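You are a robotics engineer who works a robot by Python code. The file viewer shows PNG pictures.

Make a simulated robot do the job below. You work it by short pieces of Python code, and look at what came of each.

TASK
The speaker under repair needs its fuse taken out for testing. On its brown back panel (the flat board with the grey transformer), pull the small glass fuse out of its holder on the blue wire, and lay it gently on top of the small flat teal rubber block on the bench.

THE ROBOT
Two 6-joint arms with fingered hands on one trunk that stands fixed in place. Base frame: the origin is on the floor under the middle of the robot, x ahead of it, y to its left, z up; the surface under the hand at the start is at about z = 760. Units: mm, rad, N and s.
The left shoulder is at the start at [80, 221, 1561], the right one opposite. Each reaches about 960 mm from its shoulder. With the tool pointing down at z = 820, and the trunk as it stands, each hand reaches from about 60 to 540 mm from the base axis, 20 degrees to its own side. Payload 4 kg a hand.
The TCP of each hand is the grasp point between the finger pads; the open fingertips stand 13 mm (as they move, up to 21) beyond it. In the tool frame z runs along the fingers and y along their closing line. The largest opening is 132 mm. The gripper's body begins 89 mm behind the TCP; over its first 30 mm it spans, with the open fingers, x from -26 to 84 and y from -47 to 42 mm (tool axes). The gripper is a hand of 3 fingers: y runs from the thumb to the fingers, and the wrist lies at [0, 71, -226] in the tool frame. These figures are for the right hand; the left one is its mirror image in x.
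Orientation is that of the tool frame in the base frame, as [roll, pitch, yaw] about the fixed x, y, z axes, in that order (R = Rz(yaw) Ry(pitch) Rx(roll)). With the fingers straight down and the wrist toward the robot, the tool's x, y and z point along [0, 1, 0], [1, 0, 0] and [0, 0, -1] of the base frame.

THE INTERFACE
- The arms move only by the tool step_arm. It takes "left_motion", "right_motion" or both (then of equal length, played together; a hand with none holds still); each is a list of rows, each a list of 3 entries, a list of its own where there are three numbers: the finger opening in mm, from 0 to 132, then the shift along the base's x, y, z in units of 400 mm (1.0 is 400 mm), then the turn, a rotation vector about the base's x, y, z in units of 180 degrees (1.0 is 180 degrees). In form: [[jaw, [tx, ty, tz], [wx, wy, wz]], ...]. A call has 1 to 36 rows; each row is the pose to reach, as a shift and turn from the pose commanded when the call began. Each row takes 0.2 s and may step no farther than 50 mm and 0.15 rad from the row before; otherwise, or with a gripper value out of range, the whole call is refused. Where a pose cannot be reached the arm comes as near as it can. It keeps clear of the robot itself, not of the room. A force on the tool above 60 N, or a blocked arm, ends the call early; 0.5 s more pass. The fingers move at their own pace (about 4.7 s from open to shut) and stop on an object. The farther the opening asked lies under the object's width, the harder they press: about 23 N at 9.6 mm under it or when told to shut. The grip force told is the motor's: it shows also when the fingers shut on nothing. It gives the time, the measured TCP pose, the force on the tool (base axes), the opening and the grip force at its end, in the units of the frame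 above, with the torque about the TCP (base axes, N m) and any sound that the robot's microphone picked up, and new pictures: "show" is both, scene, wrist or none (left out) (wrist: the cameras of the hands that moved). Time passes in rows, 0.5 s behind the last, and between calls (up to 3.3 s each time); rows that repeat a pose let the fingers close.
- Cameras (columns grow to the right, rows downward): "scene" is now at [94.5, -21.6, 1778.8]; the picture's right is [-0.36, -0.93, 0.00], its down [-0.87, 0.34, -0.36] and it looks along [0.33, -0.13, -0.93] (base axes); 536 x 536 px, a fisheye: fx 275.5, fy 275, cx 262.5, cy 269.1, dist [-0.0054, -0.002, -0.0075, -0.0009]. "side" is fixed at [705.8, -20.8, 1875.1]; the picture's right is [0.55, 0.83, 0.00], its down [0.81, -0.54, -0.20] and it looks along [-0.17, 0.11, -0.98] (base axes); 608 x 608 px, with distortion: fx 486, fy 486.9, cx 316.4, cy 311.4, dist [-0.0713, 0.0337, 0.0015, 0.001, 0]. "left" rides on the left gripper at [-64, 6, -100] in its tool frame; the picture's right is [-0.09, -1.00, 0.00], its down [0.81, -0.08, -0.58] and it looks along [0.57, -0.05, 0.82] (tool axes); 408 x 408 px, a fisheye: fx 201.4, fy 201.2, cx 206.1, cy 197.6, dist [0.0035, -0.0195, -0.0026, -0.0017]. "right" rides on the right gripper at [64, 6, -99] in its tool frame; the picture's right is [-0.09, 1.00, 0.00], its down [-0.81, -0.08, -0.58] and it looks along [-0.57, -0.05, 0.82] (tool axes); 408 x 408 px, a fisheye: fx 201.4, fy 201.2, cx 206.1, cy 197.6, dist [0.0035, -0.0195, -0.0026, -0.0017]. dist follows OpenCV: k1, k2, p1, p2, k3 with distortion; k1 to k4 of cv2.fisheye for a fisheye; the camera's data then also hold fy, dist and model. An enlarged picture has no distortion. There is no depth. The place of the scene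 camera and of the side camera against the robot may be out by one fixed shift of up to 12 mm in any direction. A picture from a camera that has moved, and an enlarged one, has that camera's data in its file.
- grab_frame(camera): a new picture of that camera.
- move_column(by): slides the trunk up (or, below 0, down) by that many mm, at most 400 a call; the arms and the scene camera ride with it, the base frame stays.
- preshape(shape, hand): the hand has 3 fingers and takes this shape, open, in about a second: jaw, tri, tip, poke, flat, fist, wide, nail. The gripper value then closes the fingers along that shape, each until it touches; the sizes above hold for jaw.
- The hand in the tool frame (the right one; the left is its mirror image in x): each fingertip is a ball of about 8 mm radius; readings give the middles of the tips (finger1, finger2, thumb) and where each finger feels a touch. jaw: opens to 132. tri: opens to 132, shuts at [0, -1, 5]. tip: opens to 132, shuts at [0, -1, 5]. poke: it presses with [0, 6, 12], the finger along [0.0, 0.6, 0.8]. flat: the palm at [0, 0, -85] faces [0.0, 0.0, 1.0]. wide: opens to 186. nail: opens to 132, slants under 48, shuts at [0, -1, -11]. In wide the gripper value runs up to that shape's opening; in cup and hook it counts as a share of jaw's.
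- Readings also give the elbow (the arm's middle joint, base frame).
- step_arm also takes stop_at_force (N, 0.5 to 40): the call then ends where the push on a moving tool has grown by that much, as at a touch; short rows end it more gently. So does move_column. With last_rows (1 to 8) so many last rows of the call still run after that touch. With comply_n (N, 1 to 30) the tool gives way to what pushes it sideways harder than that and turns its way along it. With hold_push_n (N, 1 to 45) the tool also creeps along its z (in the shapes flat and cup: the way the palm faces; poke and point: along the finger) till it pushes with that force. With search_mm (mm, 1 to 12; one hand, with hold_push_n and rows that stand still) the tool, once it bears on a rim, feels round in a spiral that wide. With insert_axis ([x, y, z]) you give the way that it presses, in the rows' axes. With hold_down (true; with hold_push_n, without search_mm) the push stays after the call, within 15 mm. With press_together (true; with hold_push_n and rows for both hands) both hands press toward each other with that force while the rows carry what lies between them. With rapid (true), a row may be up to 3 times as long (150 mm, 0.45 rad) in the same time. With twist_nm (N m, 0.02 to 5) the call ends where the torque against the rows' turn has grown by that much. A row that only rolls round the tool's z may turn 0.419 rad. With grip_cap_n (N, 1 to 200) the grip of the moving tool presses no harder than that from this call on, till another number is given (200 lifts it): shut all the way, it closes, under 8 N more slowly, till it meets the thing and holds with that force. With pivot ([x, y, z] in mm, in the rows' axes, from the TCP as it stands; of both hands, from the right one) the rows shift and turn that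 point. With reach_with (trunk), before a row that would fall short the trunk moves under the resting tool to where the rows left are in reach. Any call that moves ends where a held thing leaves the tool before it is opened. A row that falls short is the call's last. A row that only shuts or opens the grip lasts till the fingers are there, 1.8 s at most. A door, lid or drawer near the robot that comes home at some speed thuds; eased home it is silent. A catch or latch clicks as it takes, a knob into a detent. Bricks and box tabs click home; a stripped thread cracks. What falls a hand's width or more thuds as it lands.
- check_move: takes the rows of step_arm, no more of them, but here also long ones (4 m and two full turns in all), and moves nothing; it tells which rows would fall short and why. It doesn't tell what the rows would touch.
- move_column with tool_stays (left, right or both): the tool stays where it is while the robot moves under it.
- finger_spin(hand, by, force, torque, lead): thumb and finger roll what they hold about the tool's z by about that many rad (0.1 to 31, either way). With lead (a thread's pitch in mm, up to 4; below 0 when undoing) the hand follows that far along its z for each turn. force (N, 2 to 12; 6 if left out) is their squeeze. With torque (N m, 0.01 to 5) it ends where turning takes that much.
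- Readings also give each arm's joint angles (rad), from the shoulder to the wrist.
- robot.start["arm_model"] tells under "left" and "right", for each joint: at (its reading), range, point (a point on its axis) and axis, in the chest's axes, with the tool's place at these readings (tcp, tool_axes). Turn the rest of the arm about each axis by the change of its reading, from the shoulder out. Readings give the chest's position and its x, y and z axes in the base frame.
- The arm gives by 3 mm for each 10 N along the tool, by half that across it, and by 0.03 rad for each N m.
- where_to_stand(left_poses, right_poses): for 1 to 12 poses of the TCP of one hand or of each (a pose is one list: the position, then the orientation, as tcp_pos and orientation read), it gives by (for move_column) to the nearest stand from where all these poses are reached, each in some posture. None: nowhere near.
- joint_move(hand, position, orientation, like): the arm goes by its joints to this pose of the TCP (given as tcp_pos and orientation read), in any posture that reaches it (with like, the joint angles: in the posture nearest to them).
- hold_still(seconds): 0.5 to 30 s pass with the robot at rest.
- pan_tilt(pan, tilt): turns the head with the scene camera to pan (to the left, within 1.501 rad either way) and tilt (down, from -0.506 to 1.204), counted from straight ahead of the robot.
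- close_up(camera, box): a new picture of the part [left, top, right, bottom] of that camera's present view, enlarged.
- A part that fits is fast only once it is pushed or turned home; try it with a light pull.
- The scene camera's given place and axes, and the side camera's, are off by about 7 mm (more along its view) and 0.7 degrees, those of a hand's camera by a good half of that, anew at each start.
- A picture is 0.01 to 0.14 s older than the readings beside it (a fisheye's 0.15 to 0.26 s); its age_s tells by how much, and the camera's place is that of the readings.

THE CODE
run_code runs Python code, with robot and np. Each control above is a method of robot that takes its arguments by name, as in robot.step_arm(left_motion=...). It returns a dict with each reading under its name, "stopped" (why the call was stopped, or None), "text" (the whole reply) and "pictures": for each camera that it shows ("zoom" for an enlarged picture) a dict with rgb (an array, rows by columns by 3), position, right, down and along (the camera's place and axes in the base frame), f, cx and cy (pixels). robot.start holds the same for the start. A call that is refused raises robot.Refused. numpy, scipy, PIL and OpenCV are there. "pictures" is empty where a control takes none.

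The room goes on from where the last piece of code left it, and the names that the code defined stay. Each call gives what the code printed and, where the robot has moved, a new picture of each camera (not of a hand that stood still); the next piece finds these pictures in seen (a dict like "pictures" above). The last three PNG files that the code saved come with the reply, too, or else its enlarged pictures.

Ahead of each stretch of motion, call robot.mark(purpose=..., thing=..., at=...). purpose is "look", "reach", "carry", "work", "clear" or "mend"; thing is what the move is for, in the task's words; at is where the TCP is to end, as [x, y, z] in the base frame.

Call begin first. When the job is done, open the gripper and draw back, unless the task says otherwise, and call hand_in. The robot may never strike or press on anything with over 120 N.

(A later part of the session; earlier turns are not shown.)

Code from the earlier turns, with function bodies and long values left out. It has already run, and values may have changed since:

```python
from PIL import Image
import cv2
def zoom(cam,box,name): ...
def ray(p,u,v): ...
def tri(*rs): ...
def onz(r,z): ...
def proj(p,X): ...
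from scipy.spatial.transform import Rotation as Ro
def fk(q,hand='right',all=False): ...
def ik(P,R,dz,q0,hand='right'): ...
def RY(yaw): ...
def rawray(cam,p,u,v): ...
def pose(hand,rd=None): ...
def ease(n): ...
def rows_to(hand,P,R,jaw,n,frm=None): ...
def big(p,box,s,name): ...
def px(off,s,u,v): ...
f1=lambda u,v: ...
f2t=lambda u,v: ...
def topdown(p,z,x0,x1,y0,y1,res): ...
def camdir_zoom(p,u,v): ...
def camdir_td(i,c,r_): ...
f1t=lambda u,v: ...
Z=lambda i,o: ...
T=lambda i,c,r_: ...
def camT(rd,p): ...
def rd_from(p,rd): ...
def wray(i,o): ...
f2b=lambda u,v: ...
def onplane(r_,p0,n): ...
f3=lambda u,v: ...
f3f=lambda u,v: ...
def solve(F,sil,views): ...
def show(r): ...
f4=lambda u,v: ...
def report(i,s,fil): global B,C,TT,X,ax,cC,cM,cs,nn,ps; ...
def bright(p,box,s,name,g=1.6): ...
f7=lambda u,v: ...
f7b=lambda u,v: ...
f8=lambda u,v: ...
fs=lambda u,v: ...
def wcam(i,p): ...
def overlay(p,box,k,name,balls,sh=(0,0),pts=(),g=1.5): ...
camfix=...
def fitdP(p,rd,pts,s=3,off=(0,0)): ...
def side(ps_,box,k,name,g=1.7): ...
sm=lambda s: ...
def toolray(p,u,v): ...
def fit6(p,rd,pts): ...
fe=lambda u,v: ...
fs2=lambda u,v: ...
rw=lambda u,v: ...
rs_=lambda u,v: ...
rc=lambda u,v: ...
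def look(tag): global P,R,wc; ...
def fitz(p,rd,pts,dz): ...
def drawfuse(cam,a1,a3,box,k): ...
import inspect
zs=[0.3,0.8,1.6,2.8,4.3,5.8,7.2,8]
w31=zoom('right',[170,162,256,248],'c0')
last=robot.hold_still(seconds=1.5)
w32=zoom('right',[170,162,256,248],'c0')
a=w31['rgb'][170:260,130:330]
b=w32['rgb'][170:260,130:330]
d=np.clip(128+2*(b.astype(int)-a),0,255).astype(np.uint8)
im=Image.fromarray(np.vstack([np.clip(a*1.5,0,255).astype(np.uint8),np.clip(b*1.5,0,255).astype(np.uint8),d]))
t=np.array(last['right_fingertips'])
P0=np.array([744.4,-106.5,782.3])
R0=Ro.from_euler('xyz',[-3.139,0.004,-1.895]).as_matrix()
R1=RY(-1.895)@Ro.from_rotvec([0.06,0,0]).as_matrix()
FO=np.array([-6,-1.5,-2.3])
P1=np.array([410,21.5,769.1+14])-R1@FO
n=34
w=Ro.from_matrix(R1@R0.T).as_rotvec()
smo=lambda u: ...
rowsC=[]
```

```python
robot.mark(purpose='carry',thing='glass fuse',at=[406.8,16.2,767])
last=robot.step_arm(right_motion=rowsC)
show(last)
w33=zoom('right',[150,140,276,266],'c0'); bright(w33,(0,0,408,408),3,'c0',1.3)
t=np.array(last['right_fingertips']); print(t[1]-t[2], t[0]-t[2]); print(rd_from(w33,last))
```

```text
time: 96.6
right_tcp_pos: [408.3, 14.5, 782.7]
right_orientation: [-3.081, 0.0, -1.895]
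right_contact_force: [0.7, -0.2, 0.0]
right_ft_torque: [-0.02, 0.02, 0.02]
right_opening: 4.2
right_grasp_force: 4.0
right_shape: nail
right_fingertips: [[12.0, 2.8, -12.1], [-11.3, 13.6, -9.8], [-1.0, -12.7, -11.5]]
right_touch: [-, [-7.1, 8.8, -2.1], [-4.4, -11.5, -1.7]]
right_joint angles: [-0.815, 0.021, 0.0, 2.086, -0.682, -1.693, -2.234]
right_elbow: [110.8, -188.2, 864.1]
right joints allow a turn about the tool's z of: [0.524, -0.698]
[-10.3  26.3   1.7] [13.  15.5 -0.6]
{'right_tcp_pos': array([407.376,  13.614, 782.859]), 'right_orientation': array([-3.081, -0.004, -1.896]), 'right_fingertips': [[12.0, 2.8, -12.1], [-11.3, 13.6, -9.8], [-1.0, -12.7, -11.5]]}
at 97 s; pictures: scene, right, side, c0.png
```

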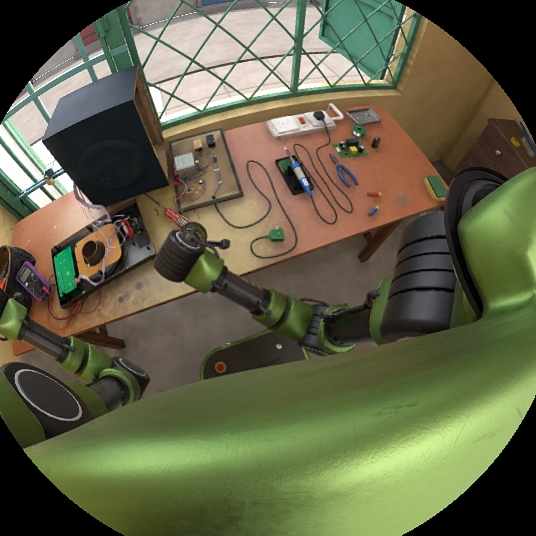

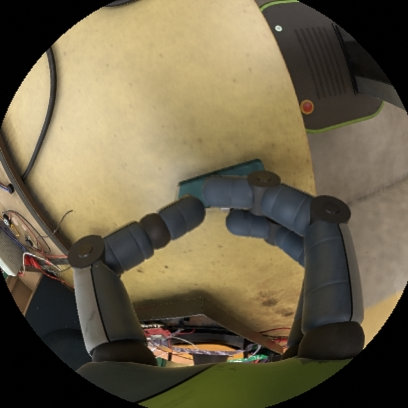

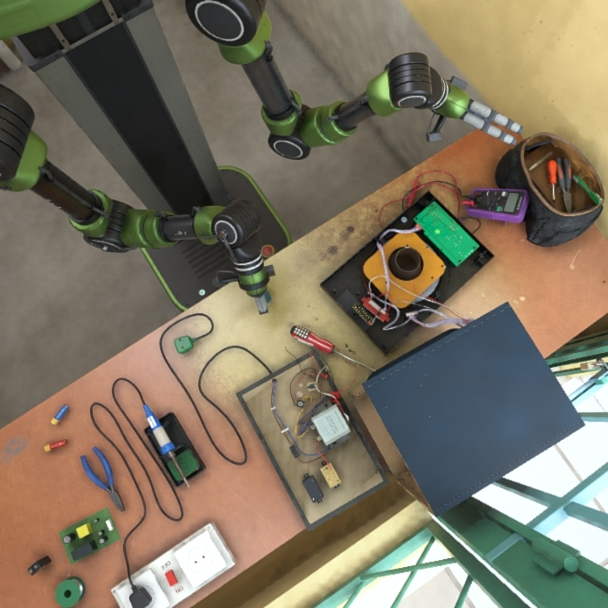

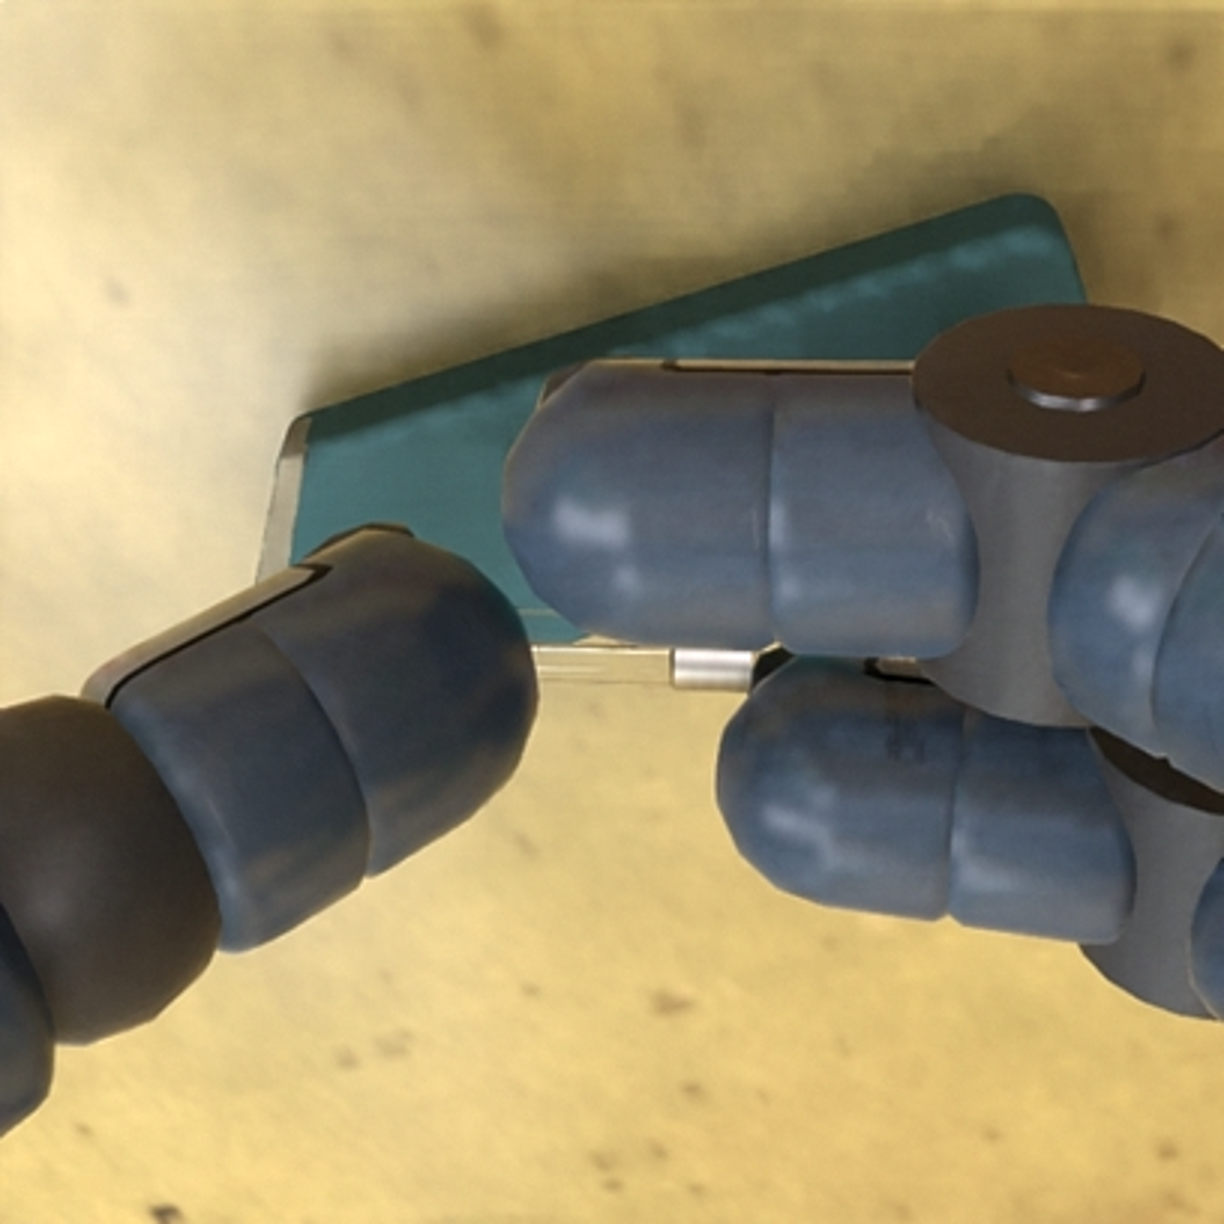

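```python
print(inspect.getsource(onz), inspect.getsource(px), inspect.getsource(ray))
wc,P,R=camfix(w33,last)
print('fuse',P+R@FO)
pts={'near top edge a':(310,450),'near top edge b':(500,390),'near top edge c':(800,305),'near top d':(1020,228),'far edge a':(535,650),'far edge b':(585,637),'end':(1083,295),'metal':(262,575)}
for z in (764,766.5,769):
    print(z)
    for k,(u,v) in pts.items():
        print('  ',k,onz(wc,(u+.5)/3-.5,(v+.5)/3-.5,z).round(1))
for k,(u,v) in {'bot a':(305,415),'bot b':(600,322),'bot c':(1005,195)}.items():
    print(k,onz(wc,(u+.5)/3-.5,(v+.5)/3-.5,760).round(1))
s1=zoom('side',[237,270,287,320],'c1')
w34=zoom('right',[170,162,256,248],'c0'); bright(w34,(0,0,408,408),3,'c0',1.3)
```

```text
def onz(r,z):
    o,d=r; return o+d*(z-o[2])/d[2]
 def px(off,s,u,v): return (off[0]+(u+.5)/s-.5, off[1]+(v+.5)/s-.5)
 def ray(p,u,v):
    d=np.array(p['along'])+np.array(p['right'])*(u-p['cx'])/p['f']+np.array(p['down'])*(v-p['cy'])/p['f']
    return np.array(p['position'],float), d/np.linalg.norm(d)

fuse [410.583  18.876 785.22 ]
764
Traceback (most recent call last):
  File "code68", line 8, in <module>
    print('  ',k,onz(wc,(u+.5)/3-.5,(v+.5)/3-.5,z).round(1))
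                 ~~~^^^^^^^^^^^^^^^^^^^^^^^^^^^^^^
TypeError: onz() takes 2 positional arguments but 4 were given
at 97 s; pictures: none, as the robot has not moved
```

```python
for z in (764,766.5,769):
    print(z)
    for k,(u,v) in pts.items():
        print('  ',k,onz(ray(wc,(u+.5)/3-.5,(v+.5)/3-.5),z).round(1))
for k,(u,v) in {'bot a':(305,415),'bot b':(600,322),'bot c':(1005,195)}.items():
    print(k,onz(ray(wc,(u+.5)/3-.5,(v+.5)/3-.5),760).round(1))
s1=zoom('side',[237,270,287,320],'c1')
w34=zoom('right',[170,162,256,248],'c0'); bright(w34,(0,0,408,408),3,'c0',1.3)
```

```text
764
   near top edge a [430.1   8.6 764. ]
   near top edge b [414.7   9.3 764. ]
   near top edge c [392.4  10.9 764. ]
   near top d [376.9  11.  764. ]
   far edge a [422.1  32.1 764. ]
   far edge b [417.8  32.3 764. ]
   end [374.3  17.4 764. ]
   metal [439.1  17.4 764. ]
766.5
   near top edge a [428.9   7.4 766.5]
   near top edge b [413.9   8.  766.5]
   near top edge c [392.1   9.6 766.5]
   near top d [376.9   9.7 766.5]
   far edge a [421.1  30.3 766.5]
   far edge b [416.9  30.6 766.5]
   end [374.3  16.  766.5]
   metal [437.8  16.  766.5]
769
   near top edge a [427.8   6.2 769. ]
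   near top edge b [413.1   6.8 769. ]
   near top edge c [391.8   8.4 769. ]
   near top d [376.9   8.5 769. ]
   far edge a [420.1  28.6 769. ]
   far edge b [416.1  28.8 769. ]
   end [374.4  14.6 769. ]
   metal [436.4  14.6 769. ]
bot a [430.7   7.6 760. ]
bot b [406.7   8.8 760. ]
bot c [377.1  10.2 760. ]
at 97 s; pictures: c1.png, c0.png
```

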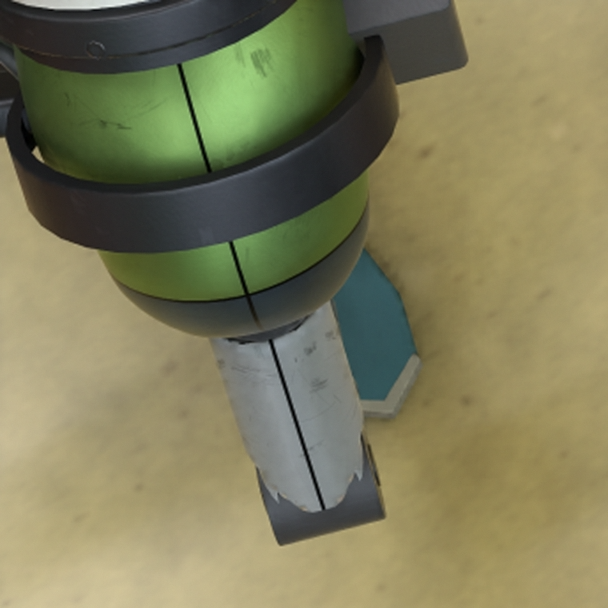

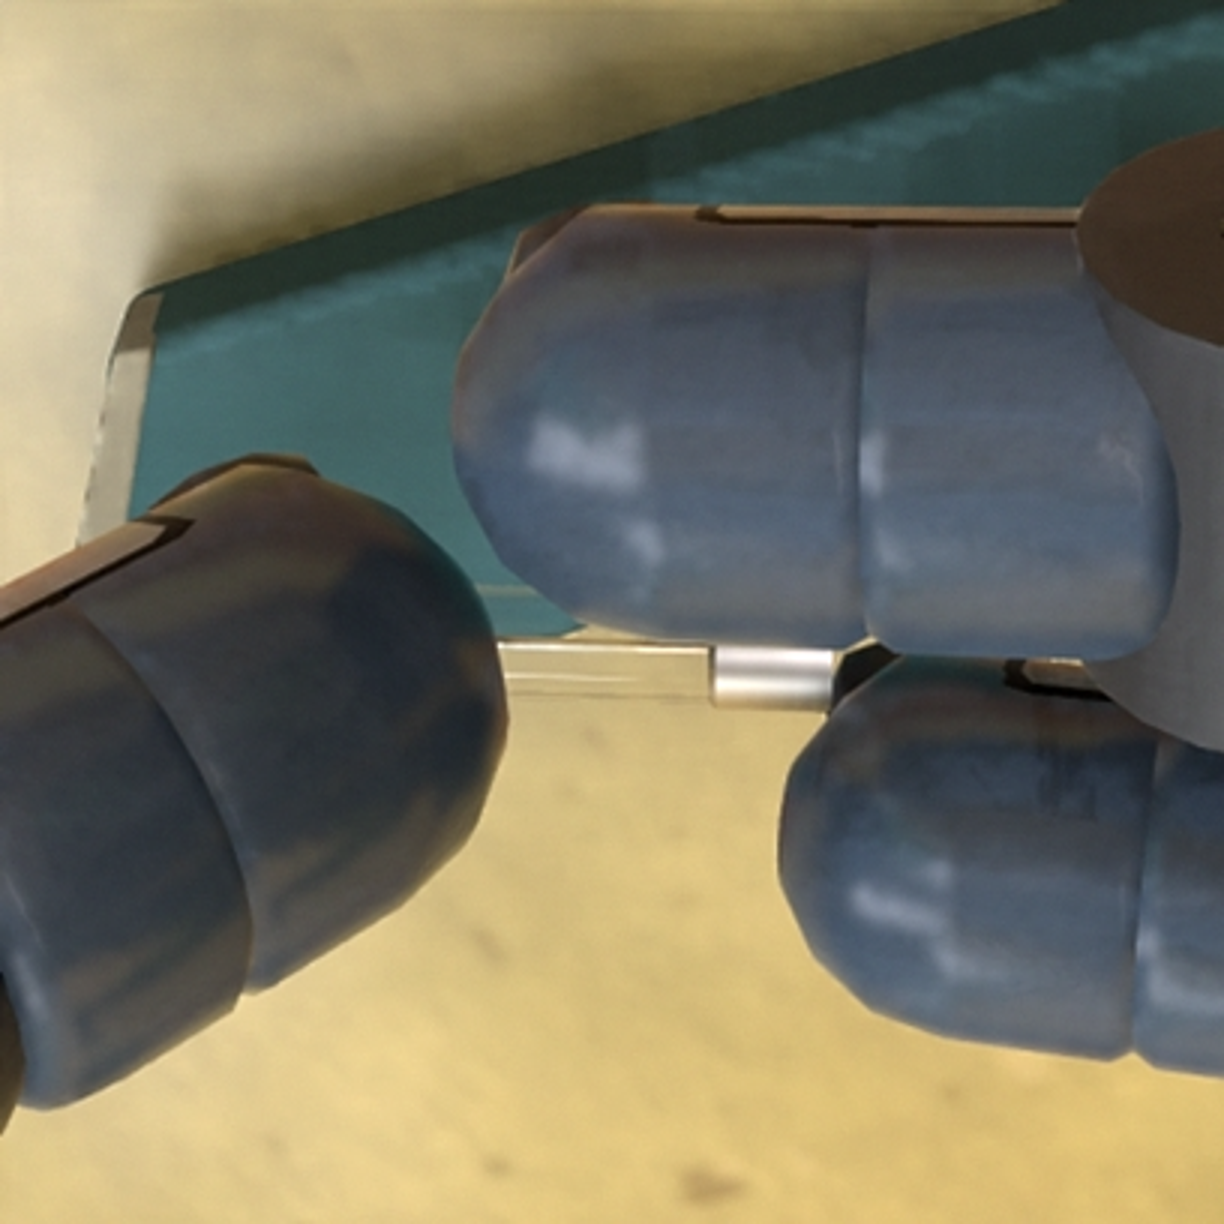

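```python
rows=[[0,(np.array([-1.5,0.8,-13.5])*s/400).tolist(),[0,0,0]] for s in ease(8)]
last=robot.step_arm(right_motion=rows,stop_at_force=1.0)
show(last)
w35=zoom('right',[170,162,256,248],'c0'); bright(w35,(0,0,408,408),3,'c0',1.3)
wc,P,R=camfix(w35,last); print('fuse',P+R@FO)
def cmp(wa,wb,name='c1'):
    a=wa['rgb'][170:260,130:330]; b=wb['rgb'][170:260,130:330]
    d=np.clip(128+2*(b.astype(int)-a),0,255).astype(np.uint8)
    im=Image.fromarray(np.vstack([np.clip(a*1.3,0,255).astype(np.uint8),np.clip(b*1.3,0,255).astype(np.uint8),d])); im.resize((im.width*5,im.height*5),Image.BICUBIC).save(name+'.png')
cmp(w34,w35)
w35b=zoom('right',[150,140,276,266],'c2'); bright(w35b,(0,0,408,408),3,'c2',1.3)
```

```text
time: 98.6
right_tcp_pos: [404.8, 16.4, 768.1]
right_orientation: [-3.081, 0.0, -1.895]
right_contact_force: [-0.1, -0.3, 0.5]
right_ft_torque: [0.0, 0.0, 0.0]
right_opening: 4.2
right_grasp_force: 4.0
right_shape: nail
right_fingertips: [[12.0, 2.8, -12.1], [-11.3, 13.6, -9.8], [-1.0, -12.7, -11.5]]
right_touch: [-, [-7.2, 9.1, -3.2], [-5.2, -10.7, -1.4]]
right_joint angles: [-0.826, 0.003, 0.0, 2.058, -0.684, -1.665, -2.199]
right_elbow: [107.3, -189.9, 861.1]
right joints allow a turn about the tool's z of: [0.524, -0.698]
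fuse [408.447  22.995 771.792]
at 99 s; pictures: scene, right, side, c0.png, c1.png, c2.png
```

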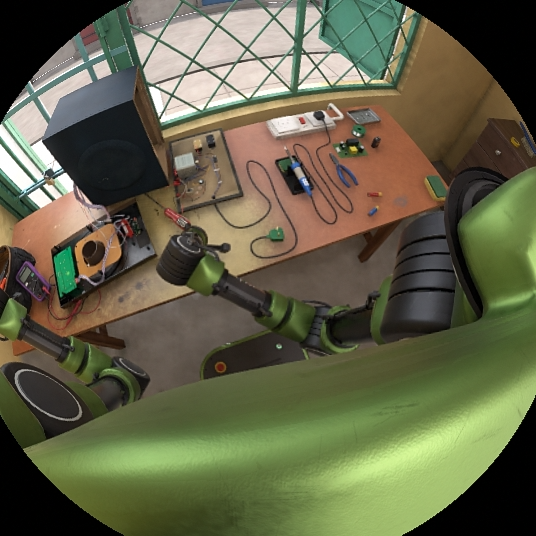

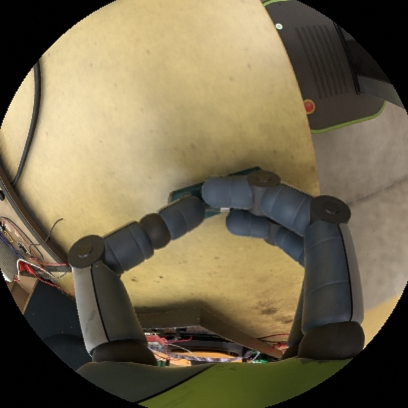

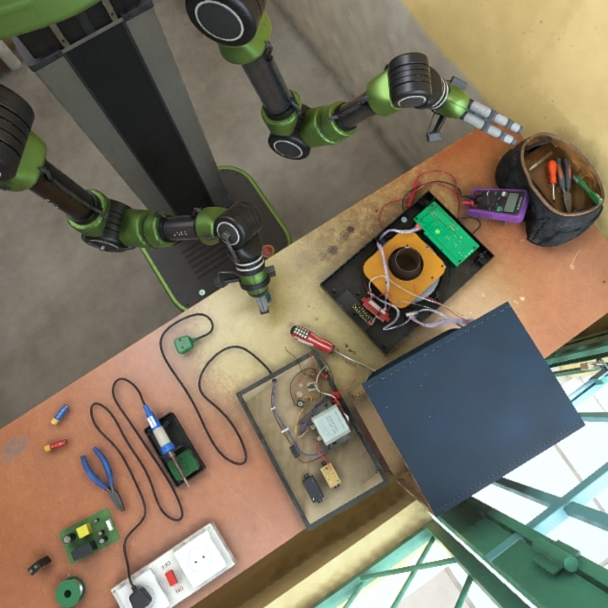

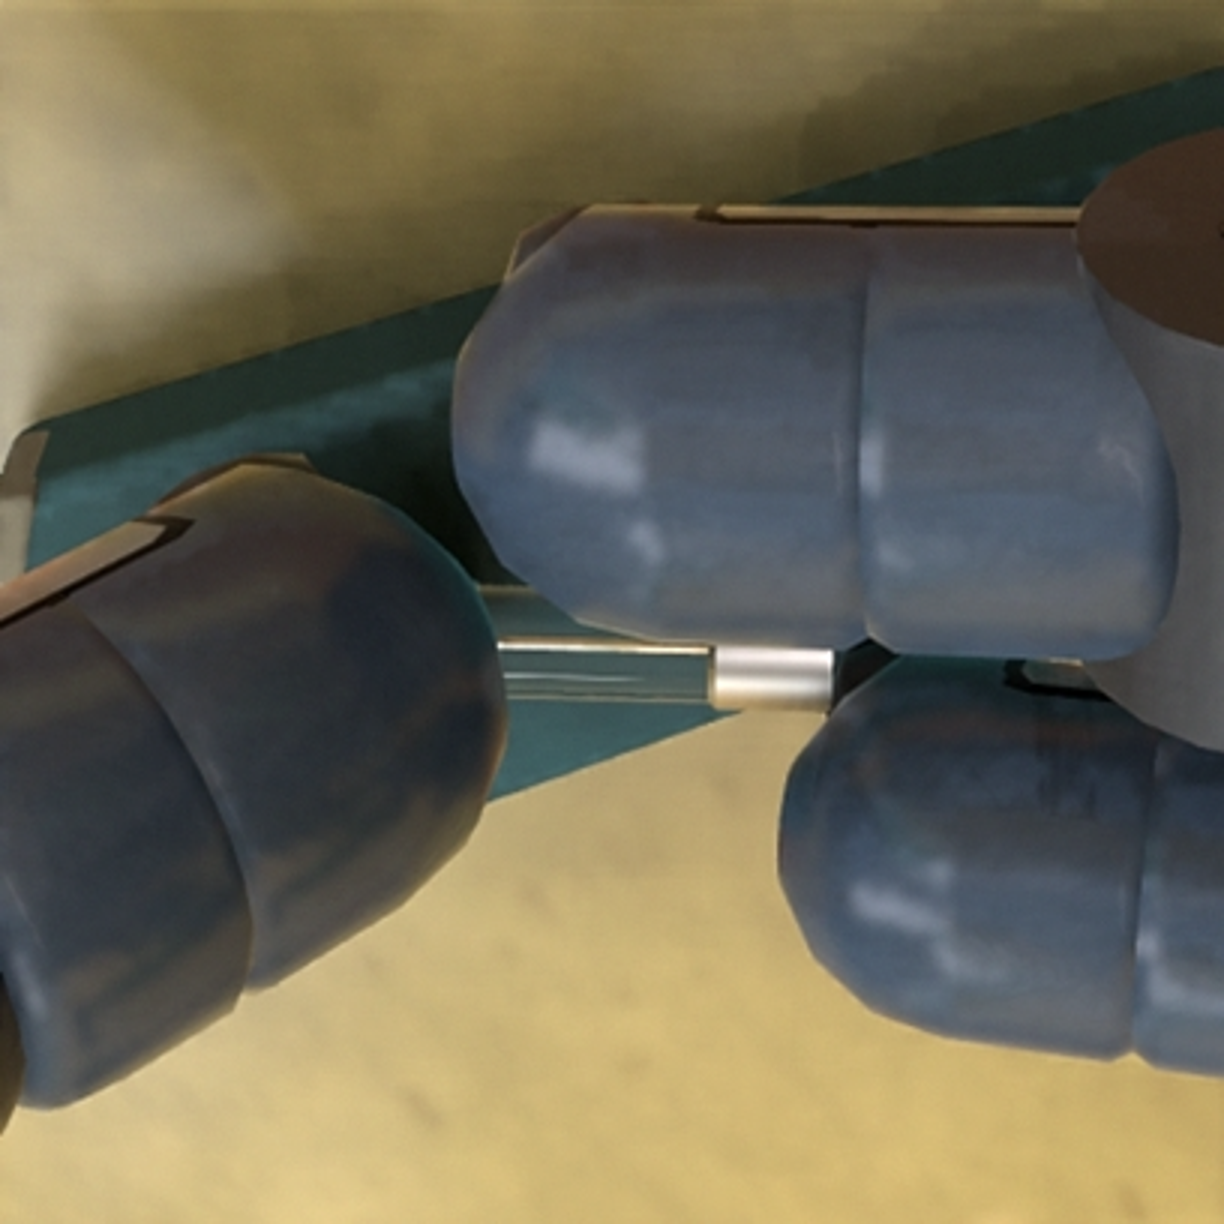

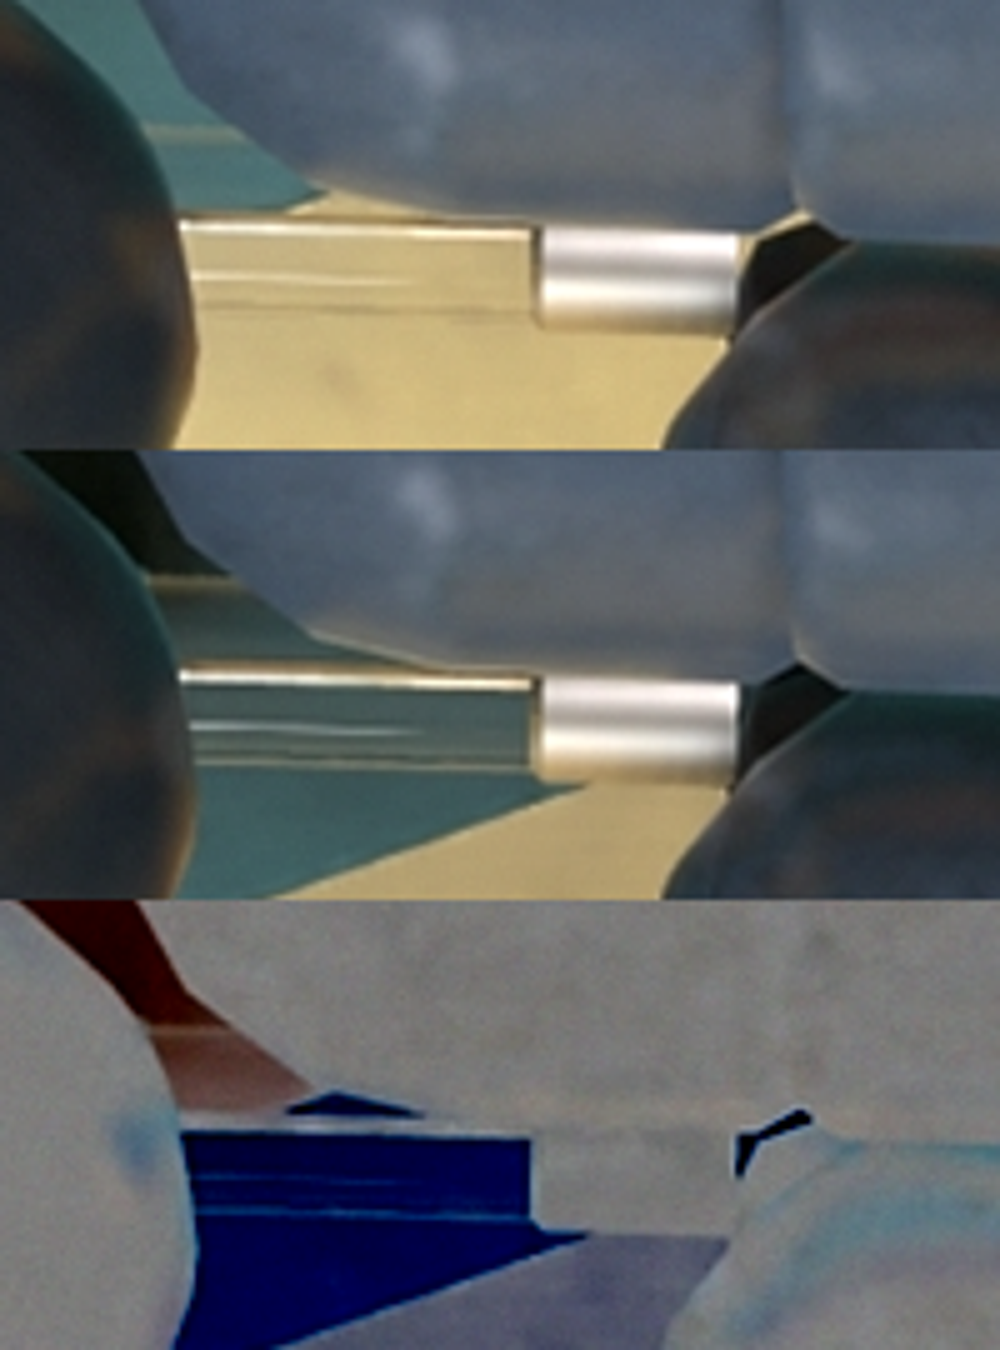

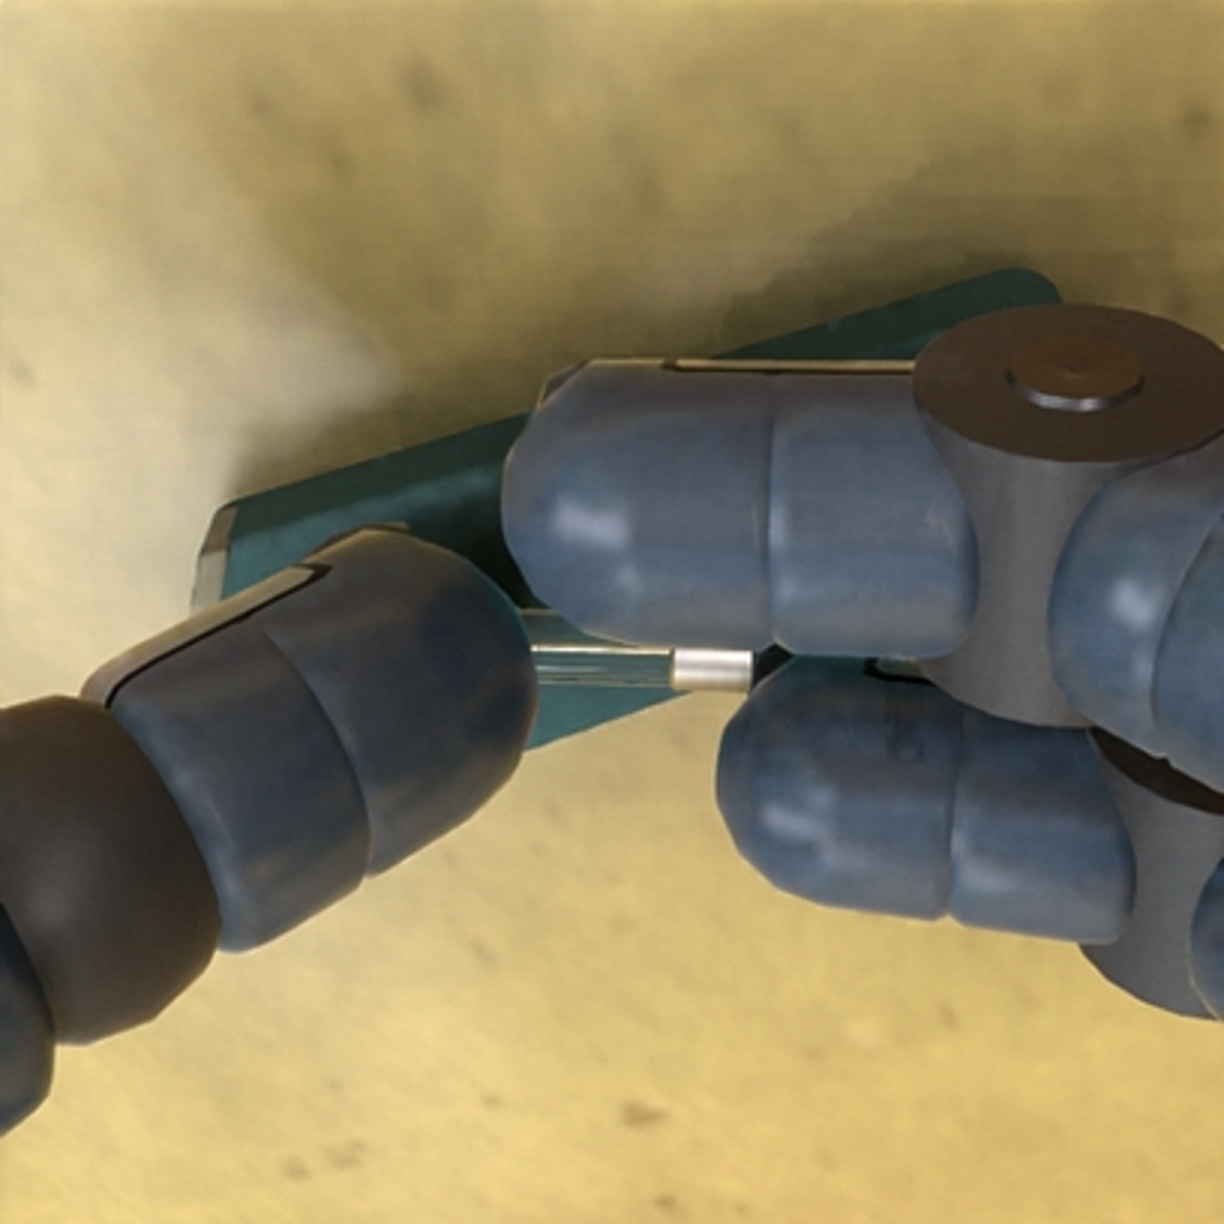

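```python
wc,P,R=camfix(w35,last); F=P+R@FO
for z in (763,765,767,769):
    a=onz(ray(wc,250/3,415/3),z); a2=onz(ray(wc,440/3,355/3),z); b=onz(ray(wc,490/3,802/3),z); b2=onz(ray(wc,740/3,711/3),z)
    print(z,a.round(1),a2.round(1),b.round(1),b2.round(1),'centre-fuse y',((a2[1]+b[1])/2-F[1]).round(1))
wW=zoom('right',[110,90,310,290],'c0'); wWc,_,_=camfix(wW,last)
sW=zoom('side',[222,250,322,350],'c1')
def rect(p,z,x0=320,x1=500,y0=-60,y1=130,k=4):
    xs=np.arange(x0,x1,1/k); ys=np.arange(y0,y1,1/k); Xg,Yg=np.meshgrid(xs,ys)
    D=np.stack([Xg,Yg,np.full_like(Xg,z)],-1)-np.array(p['position'])
    d=D@np.array(p['along']); u=D@np.array(p['right'])/d*p['f']+p['cx']; v=D@np.array(p['down'])/d*p['f']+p['cy']
    return cv2.remap(p['rgb'],u.astype(np.float32),v.astype(np.float32),cv2.INTER_CUBIC)
A=rect(wWc,760); Bq=rect(sW,760)
def hp(I):
    g=cv2.cvtColor(I,cv2.COLOR_RGB2GRAY).astype(np.float32); return cv2.GaussianBlur(g,(0,0),2)/(cv2.GaussianBlur(g,(0,0),14)+1)-1
Image.fromarray(np.hstack([A,Bq])).save('c0.png')
Image.fromarray(np.clip(128+1500*np.hstack([hp(A),hp(Bq)]),0,255).astype(np.uint8)).save('c1.png')
```

```text
763 [420.3  11.6 763. ] [411.1  11.9 763. ] [419.7  36.2 763. ] [406.2  35.2 763. ] centre-fuse y 1.1
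765 [419.4  10.5 765. ] [410.4  10.8 765. ] [418.8  34.6 765. ] [405.7  33.7 765. ] centre-fuse y -0.3
767 [418.6   9.5 767. ] [409.7   9.8 767. ] [418.   33.1 767. ] [405.1  32.2 767. ] centre-fuse y -1.6
769 [417.7   8.4 769. ] [409.1   8.7 769. ] [417.1  31.5 769. ] [404.5  30.6 769. ] centre-fuse y -2.9
at 99 s; pictures: c0.png, c1.png
```

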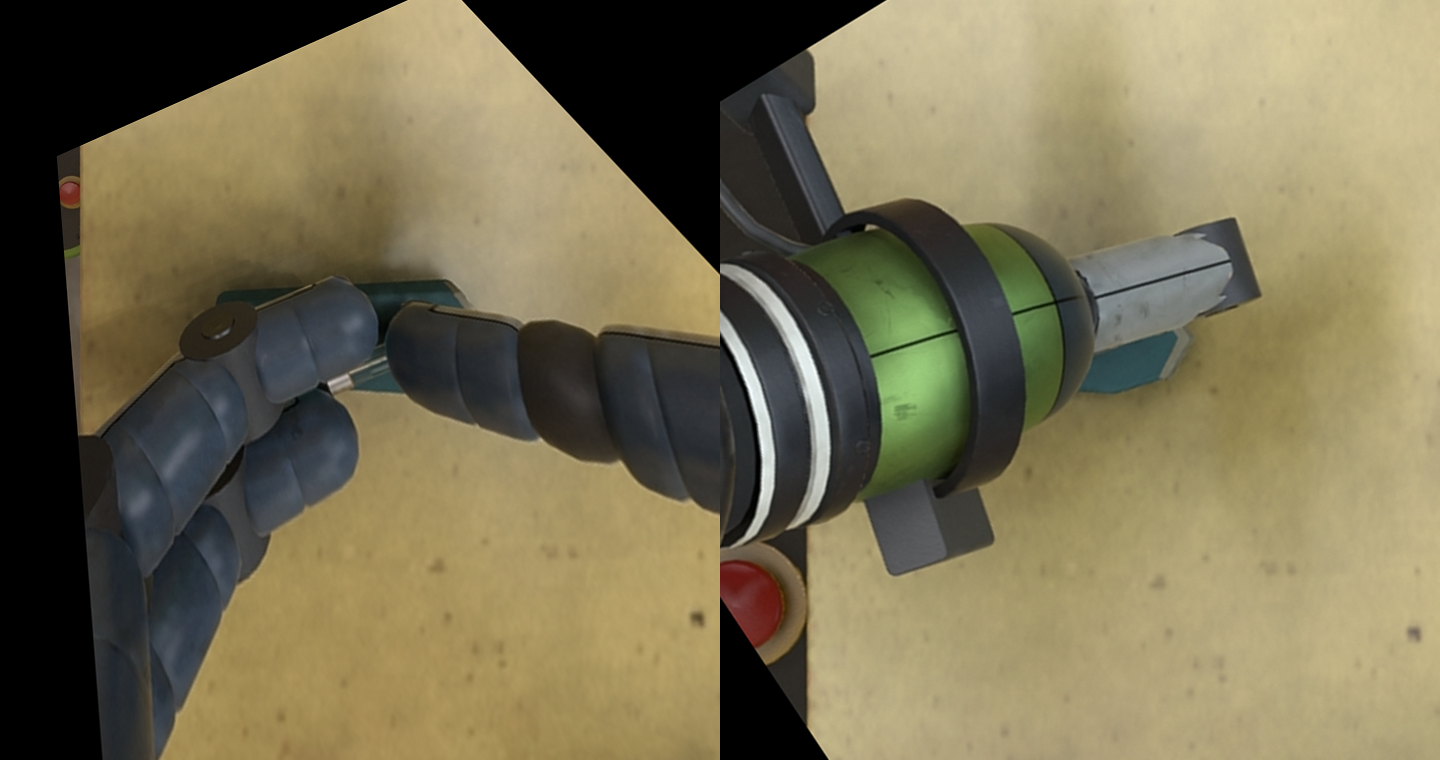

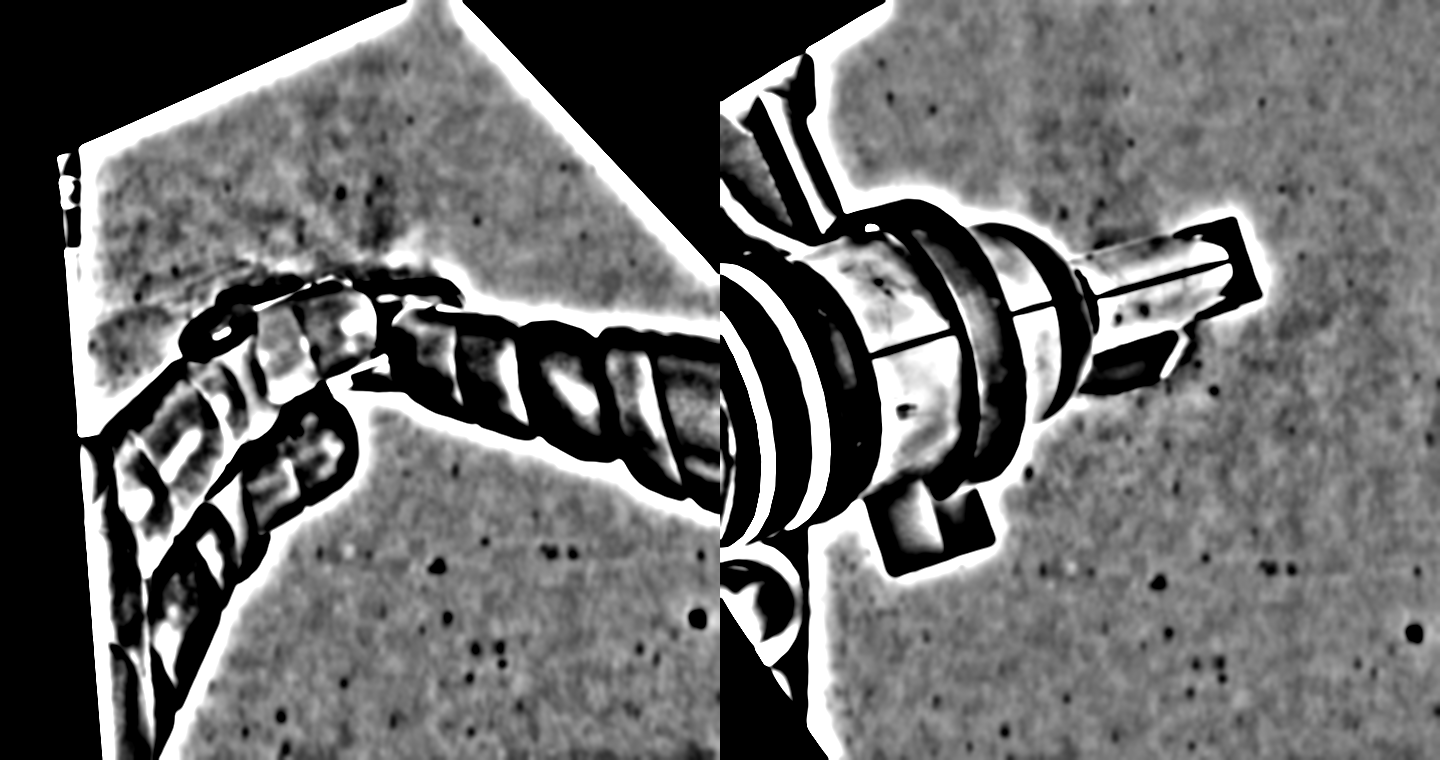

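```python
rows=[[0,[0,y/400,z/400],[0,0,0]] for y,z in [(-0.5,-0.3),(-1.1,-0.7),(-1.5,-1.1),(-1.5,-1.5),(-1.5,-1.8),(-1.5,-2.1)]]
last=robot.step_arm(right_motion=rows,stop_at_force=0.6)
show(last); print(last['stopped'])
w36=zoom('right',[170,162,256,248],'c0'); bright(w36,(0,0,408,408),3,'c0',1.3)
wc,P,R=camfix(w36,last); print('fuse',P+R@FO)
cmp(w35,w36)
```

```text
time: 100.3
right_tcp_pos: [406.7, 15.5, 766.9]
right_orientation: [-3.081, 0.0, -1.895]
right_contact_force: [-0.7, -0.3, 1.1]
right_ft_torque: [0.01, -0.02, -0.02]
right_opening: 4.2
right_grasp_force: 4.4
right_shape: nail
right_fingertips: [[12.0, 2.8, -12.1], [-11.3, 13.6, -9.8], [-1.0, -12.7, -11.5]]
right_touch: [-, [-6.7, 8.7, -1.9], [-5.1, -10.4, -1.5]]
right_joint angles: [-0.82, 0.002, 0.0, 2.058, -0.682, -1.66, -2.201]
right_elbow: [106.2, -193.7, 861.8]
right joints allow a turn about the tool's z of: [0.524, -0.698]
stopped in row 6 (right hand): the force on the tool changed by as much as was asked; the commanded pose now lies on the row's line, as far along as the tool got
stopped in row 6 (right hand): the force on the tool changed by as much as was asked; the commanded pose now lies on the row's line, as far along as the tool got
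fuse [408.688  19.564 770.409]
at 100 s; pictures: scene, side, c0.png, c1.png
```

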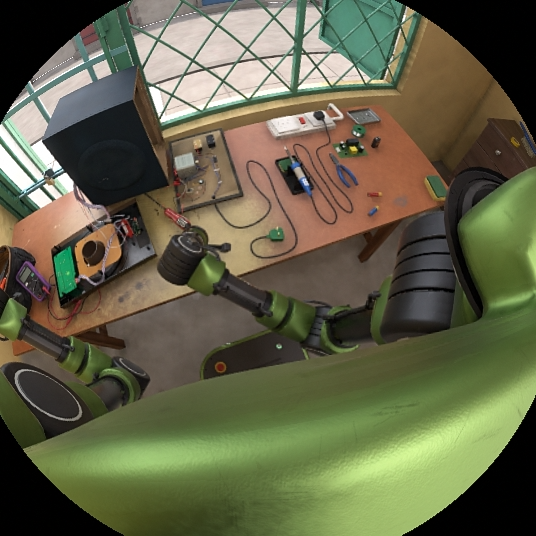

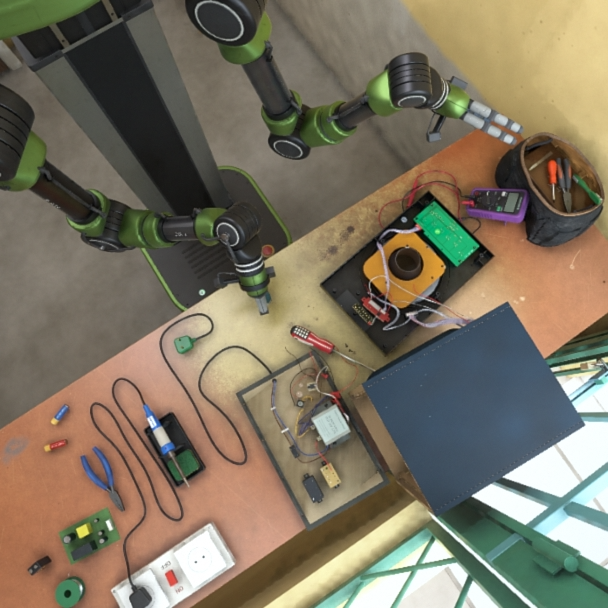

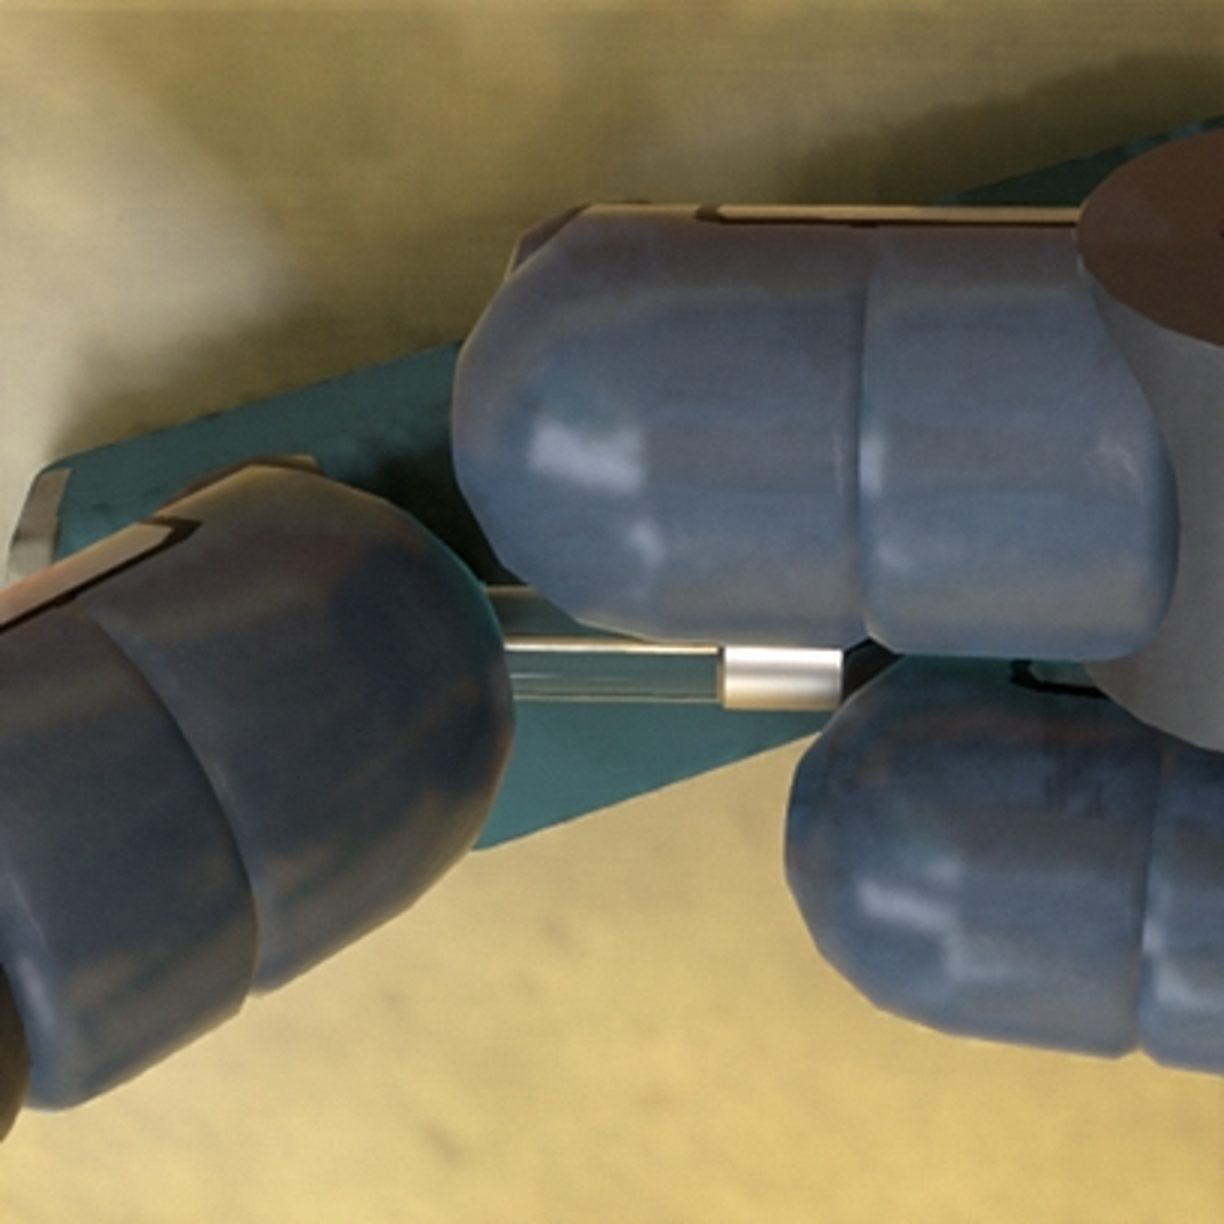

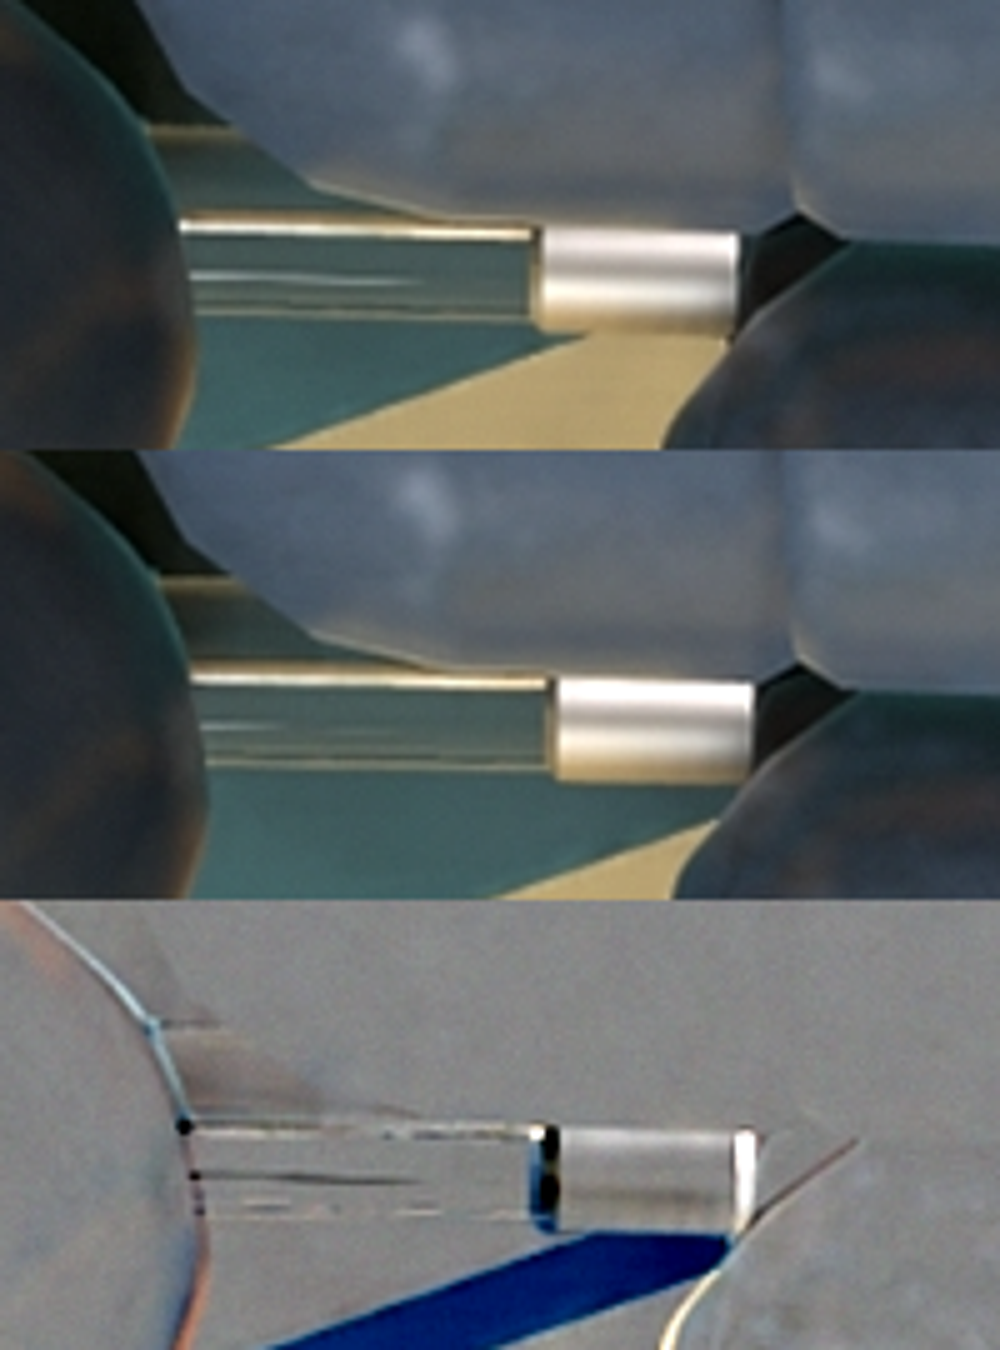

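```python
robot.mark(purpose='clear',thing='glass fuse',at=[406,15.5,767])
last=robot.step_arm(right_motion=[[17,[0,0,0],[0,0,0]]]*2)
show(last)
w37=zoom('right',[170,162,256,248],'c0'); bright(w37,(0,0,408,408),3,'c0',1.3)
```

```text
time: 101.5
right_tcp_pos: [406.0, 16.1, 769.0]
right_orientation: [-3.081, 0.0, -1.895]
right_contact_force: [-0.3, 0.8, -0.2]
right_mean force: [-0.39, -0.16, 0.45]
right_ft_torque: [0.02, 0.06, 0.03]
right_opening: 17.3
right_grasp_force: 0.0
right_shape: nail
right_fingertips: [[11.5, 16.1, -10.7], [-12.6, 16.9, -9.6], [-0.3, -18.7, -11.8]]
right_joint angles: [-0.822, 0.002, 0.0, 2.059, -0.682, -1.662, -2.201]
right_elbow: [106.2, -193.7, 861.8]
right joints allow a turn about the tool's z of: [0.524, -0.698]
at 102 s; pictures: scene, right, side, c0.png
```

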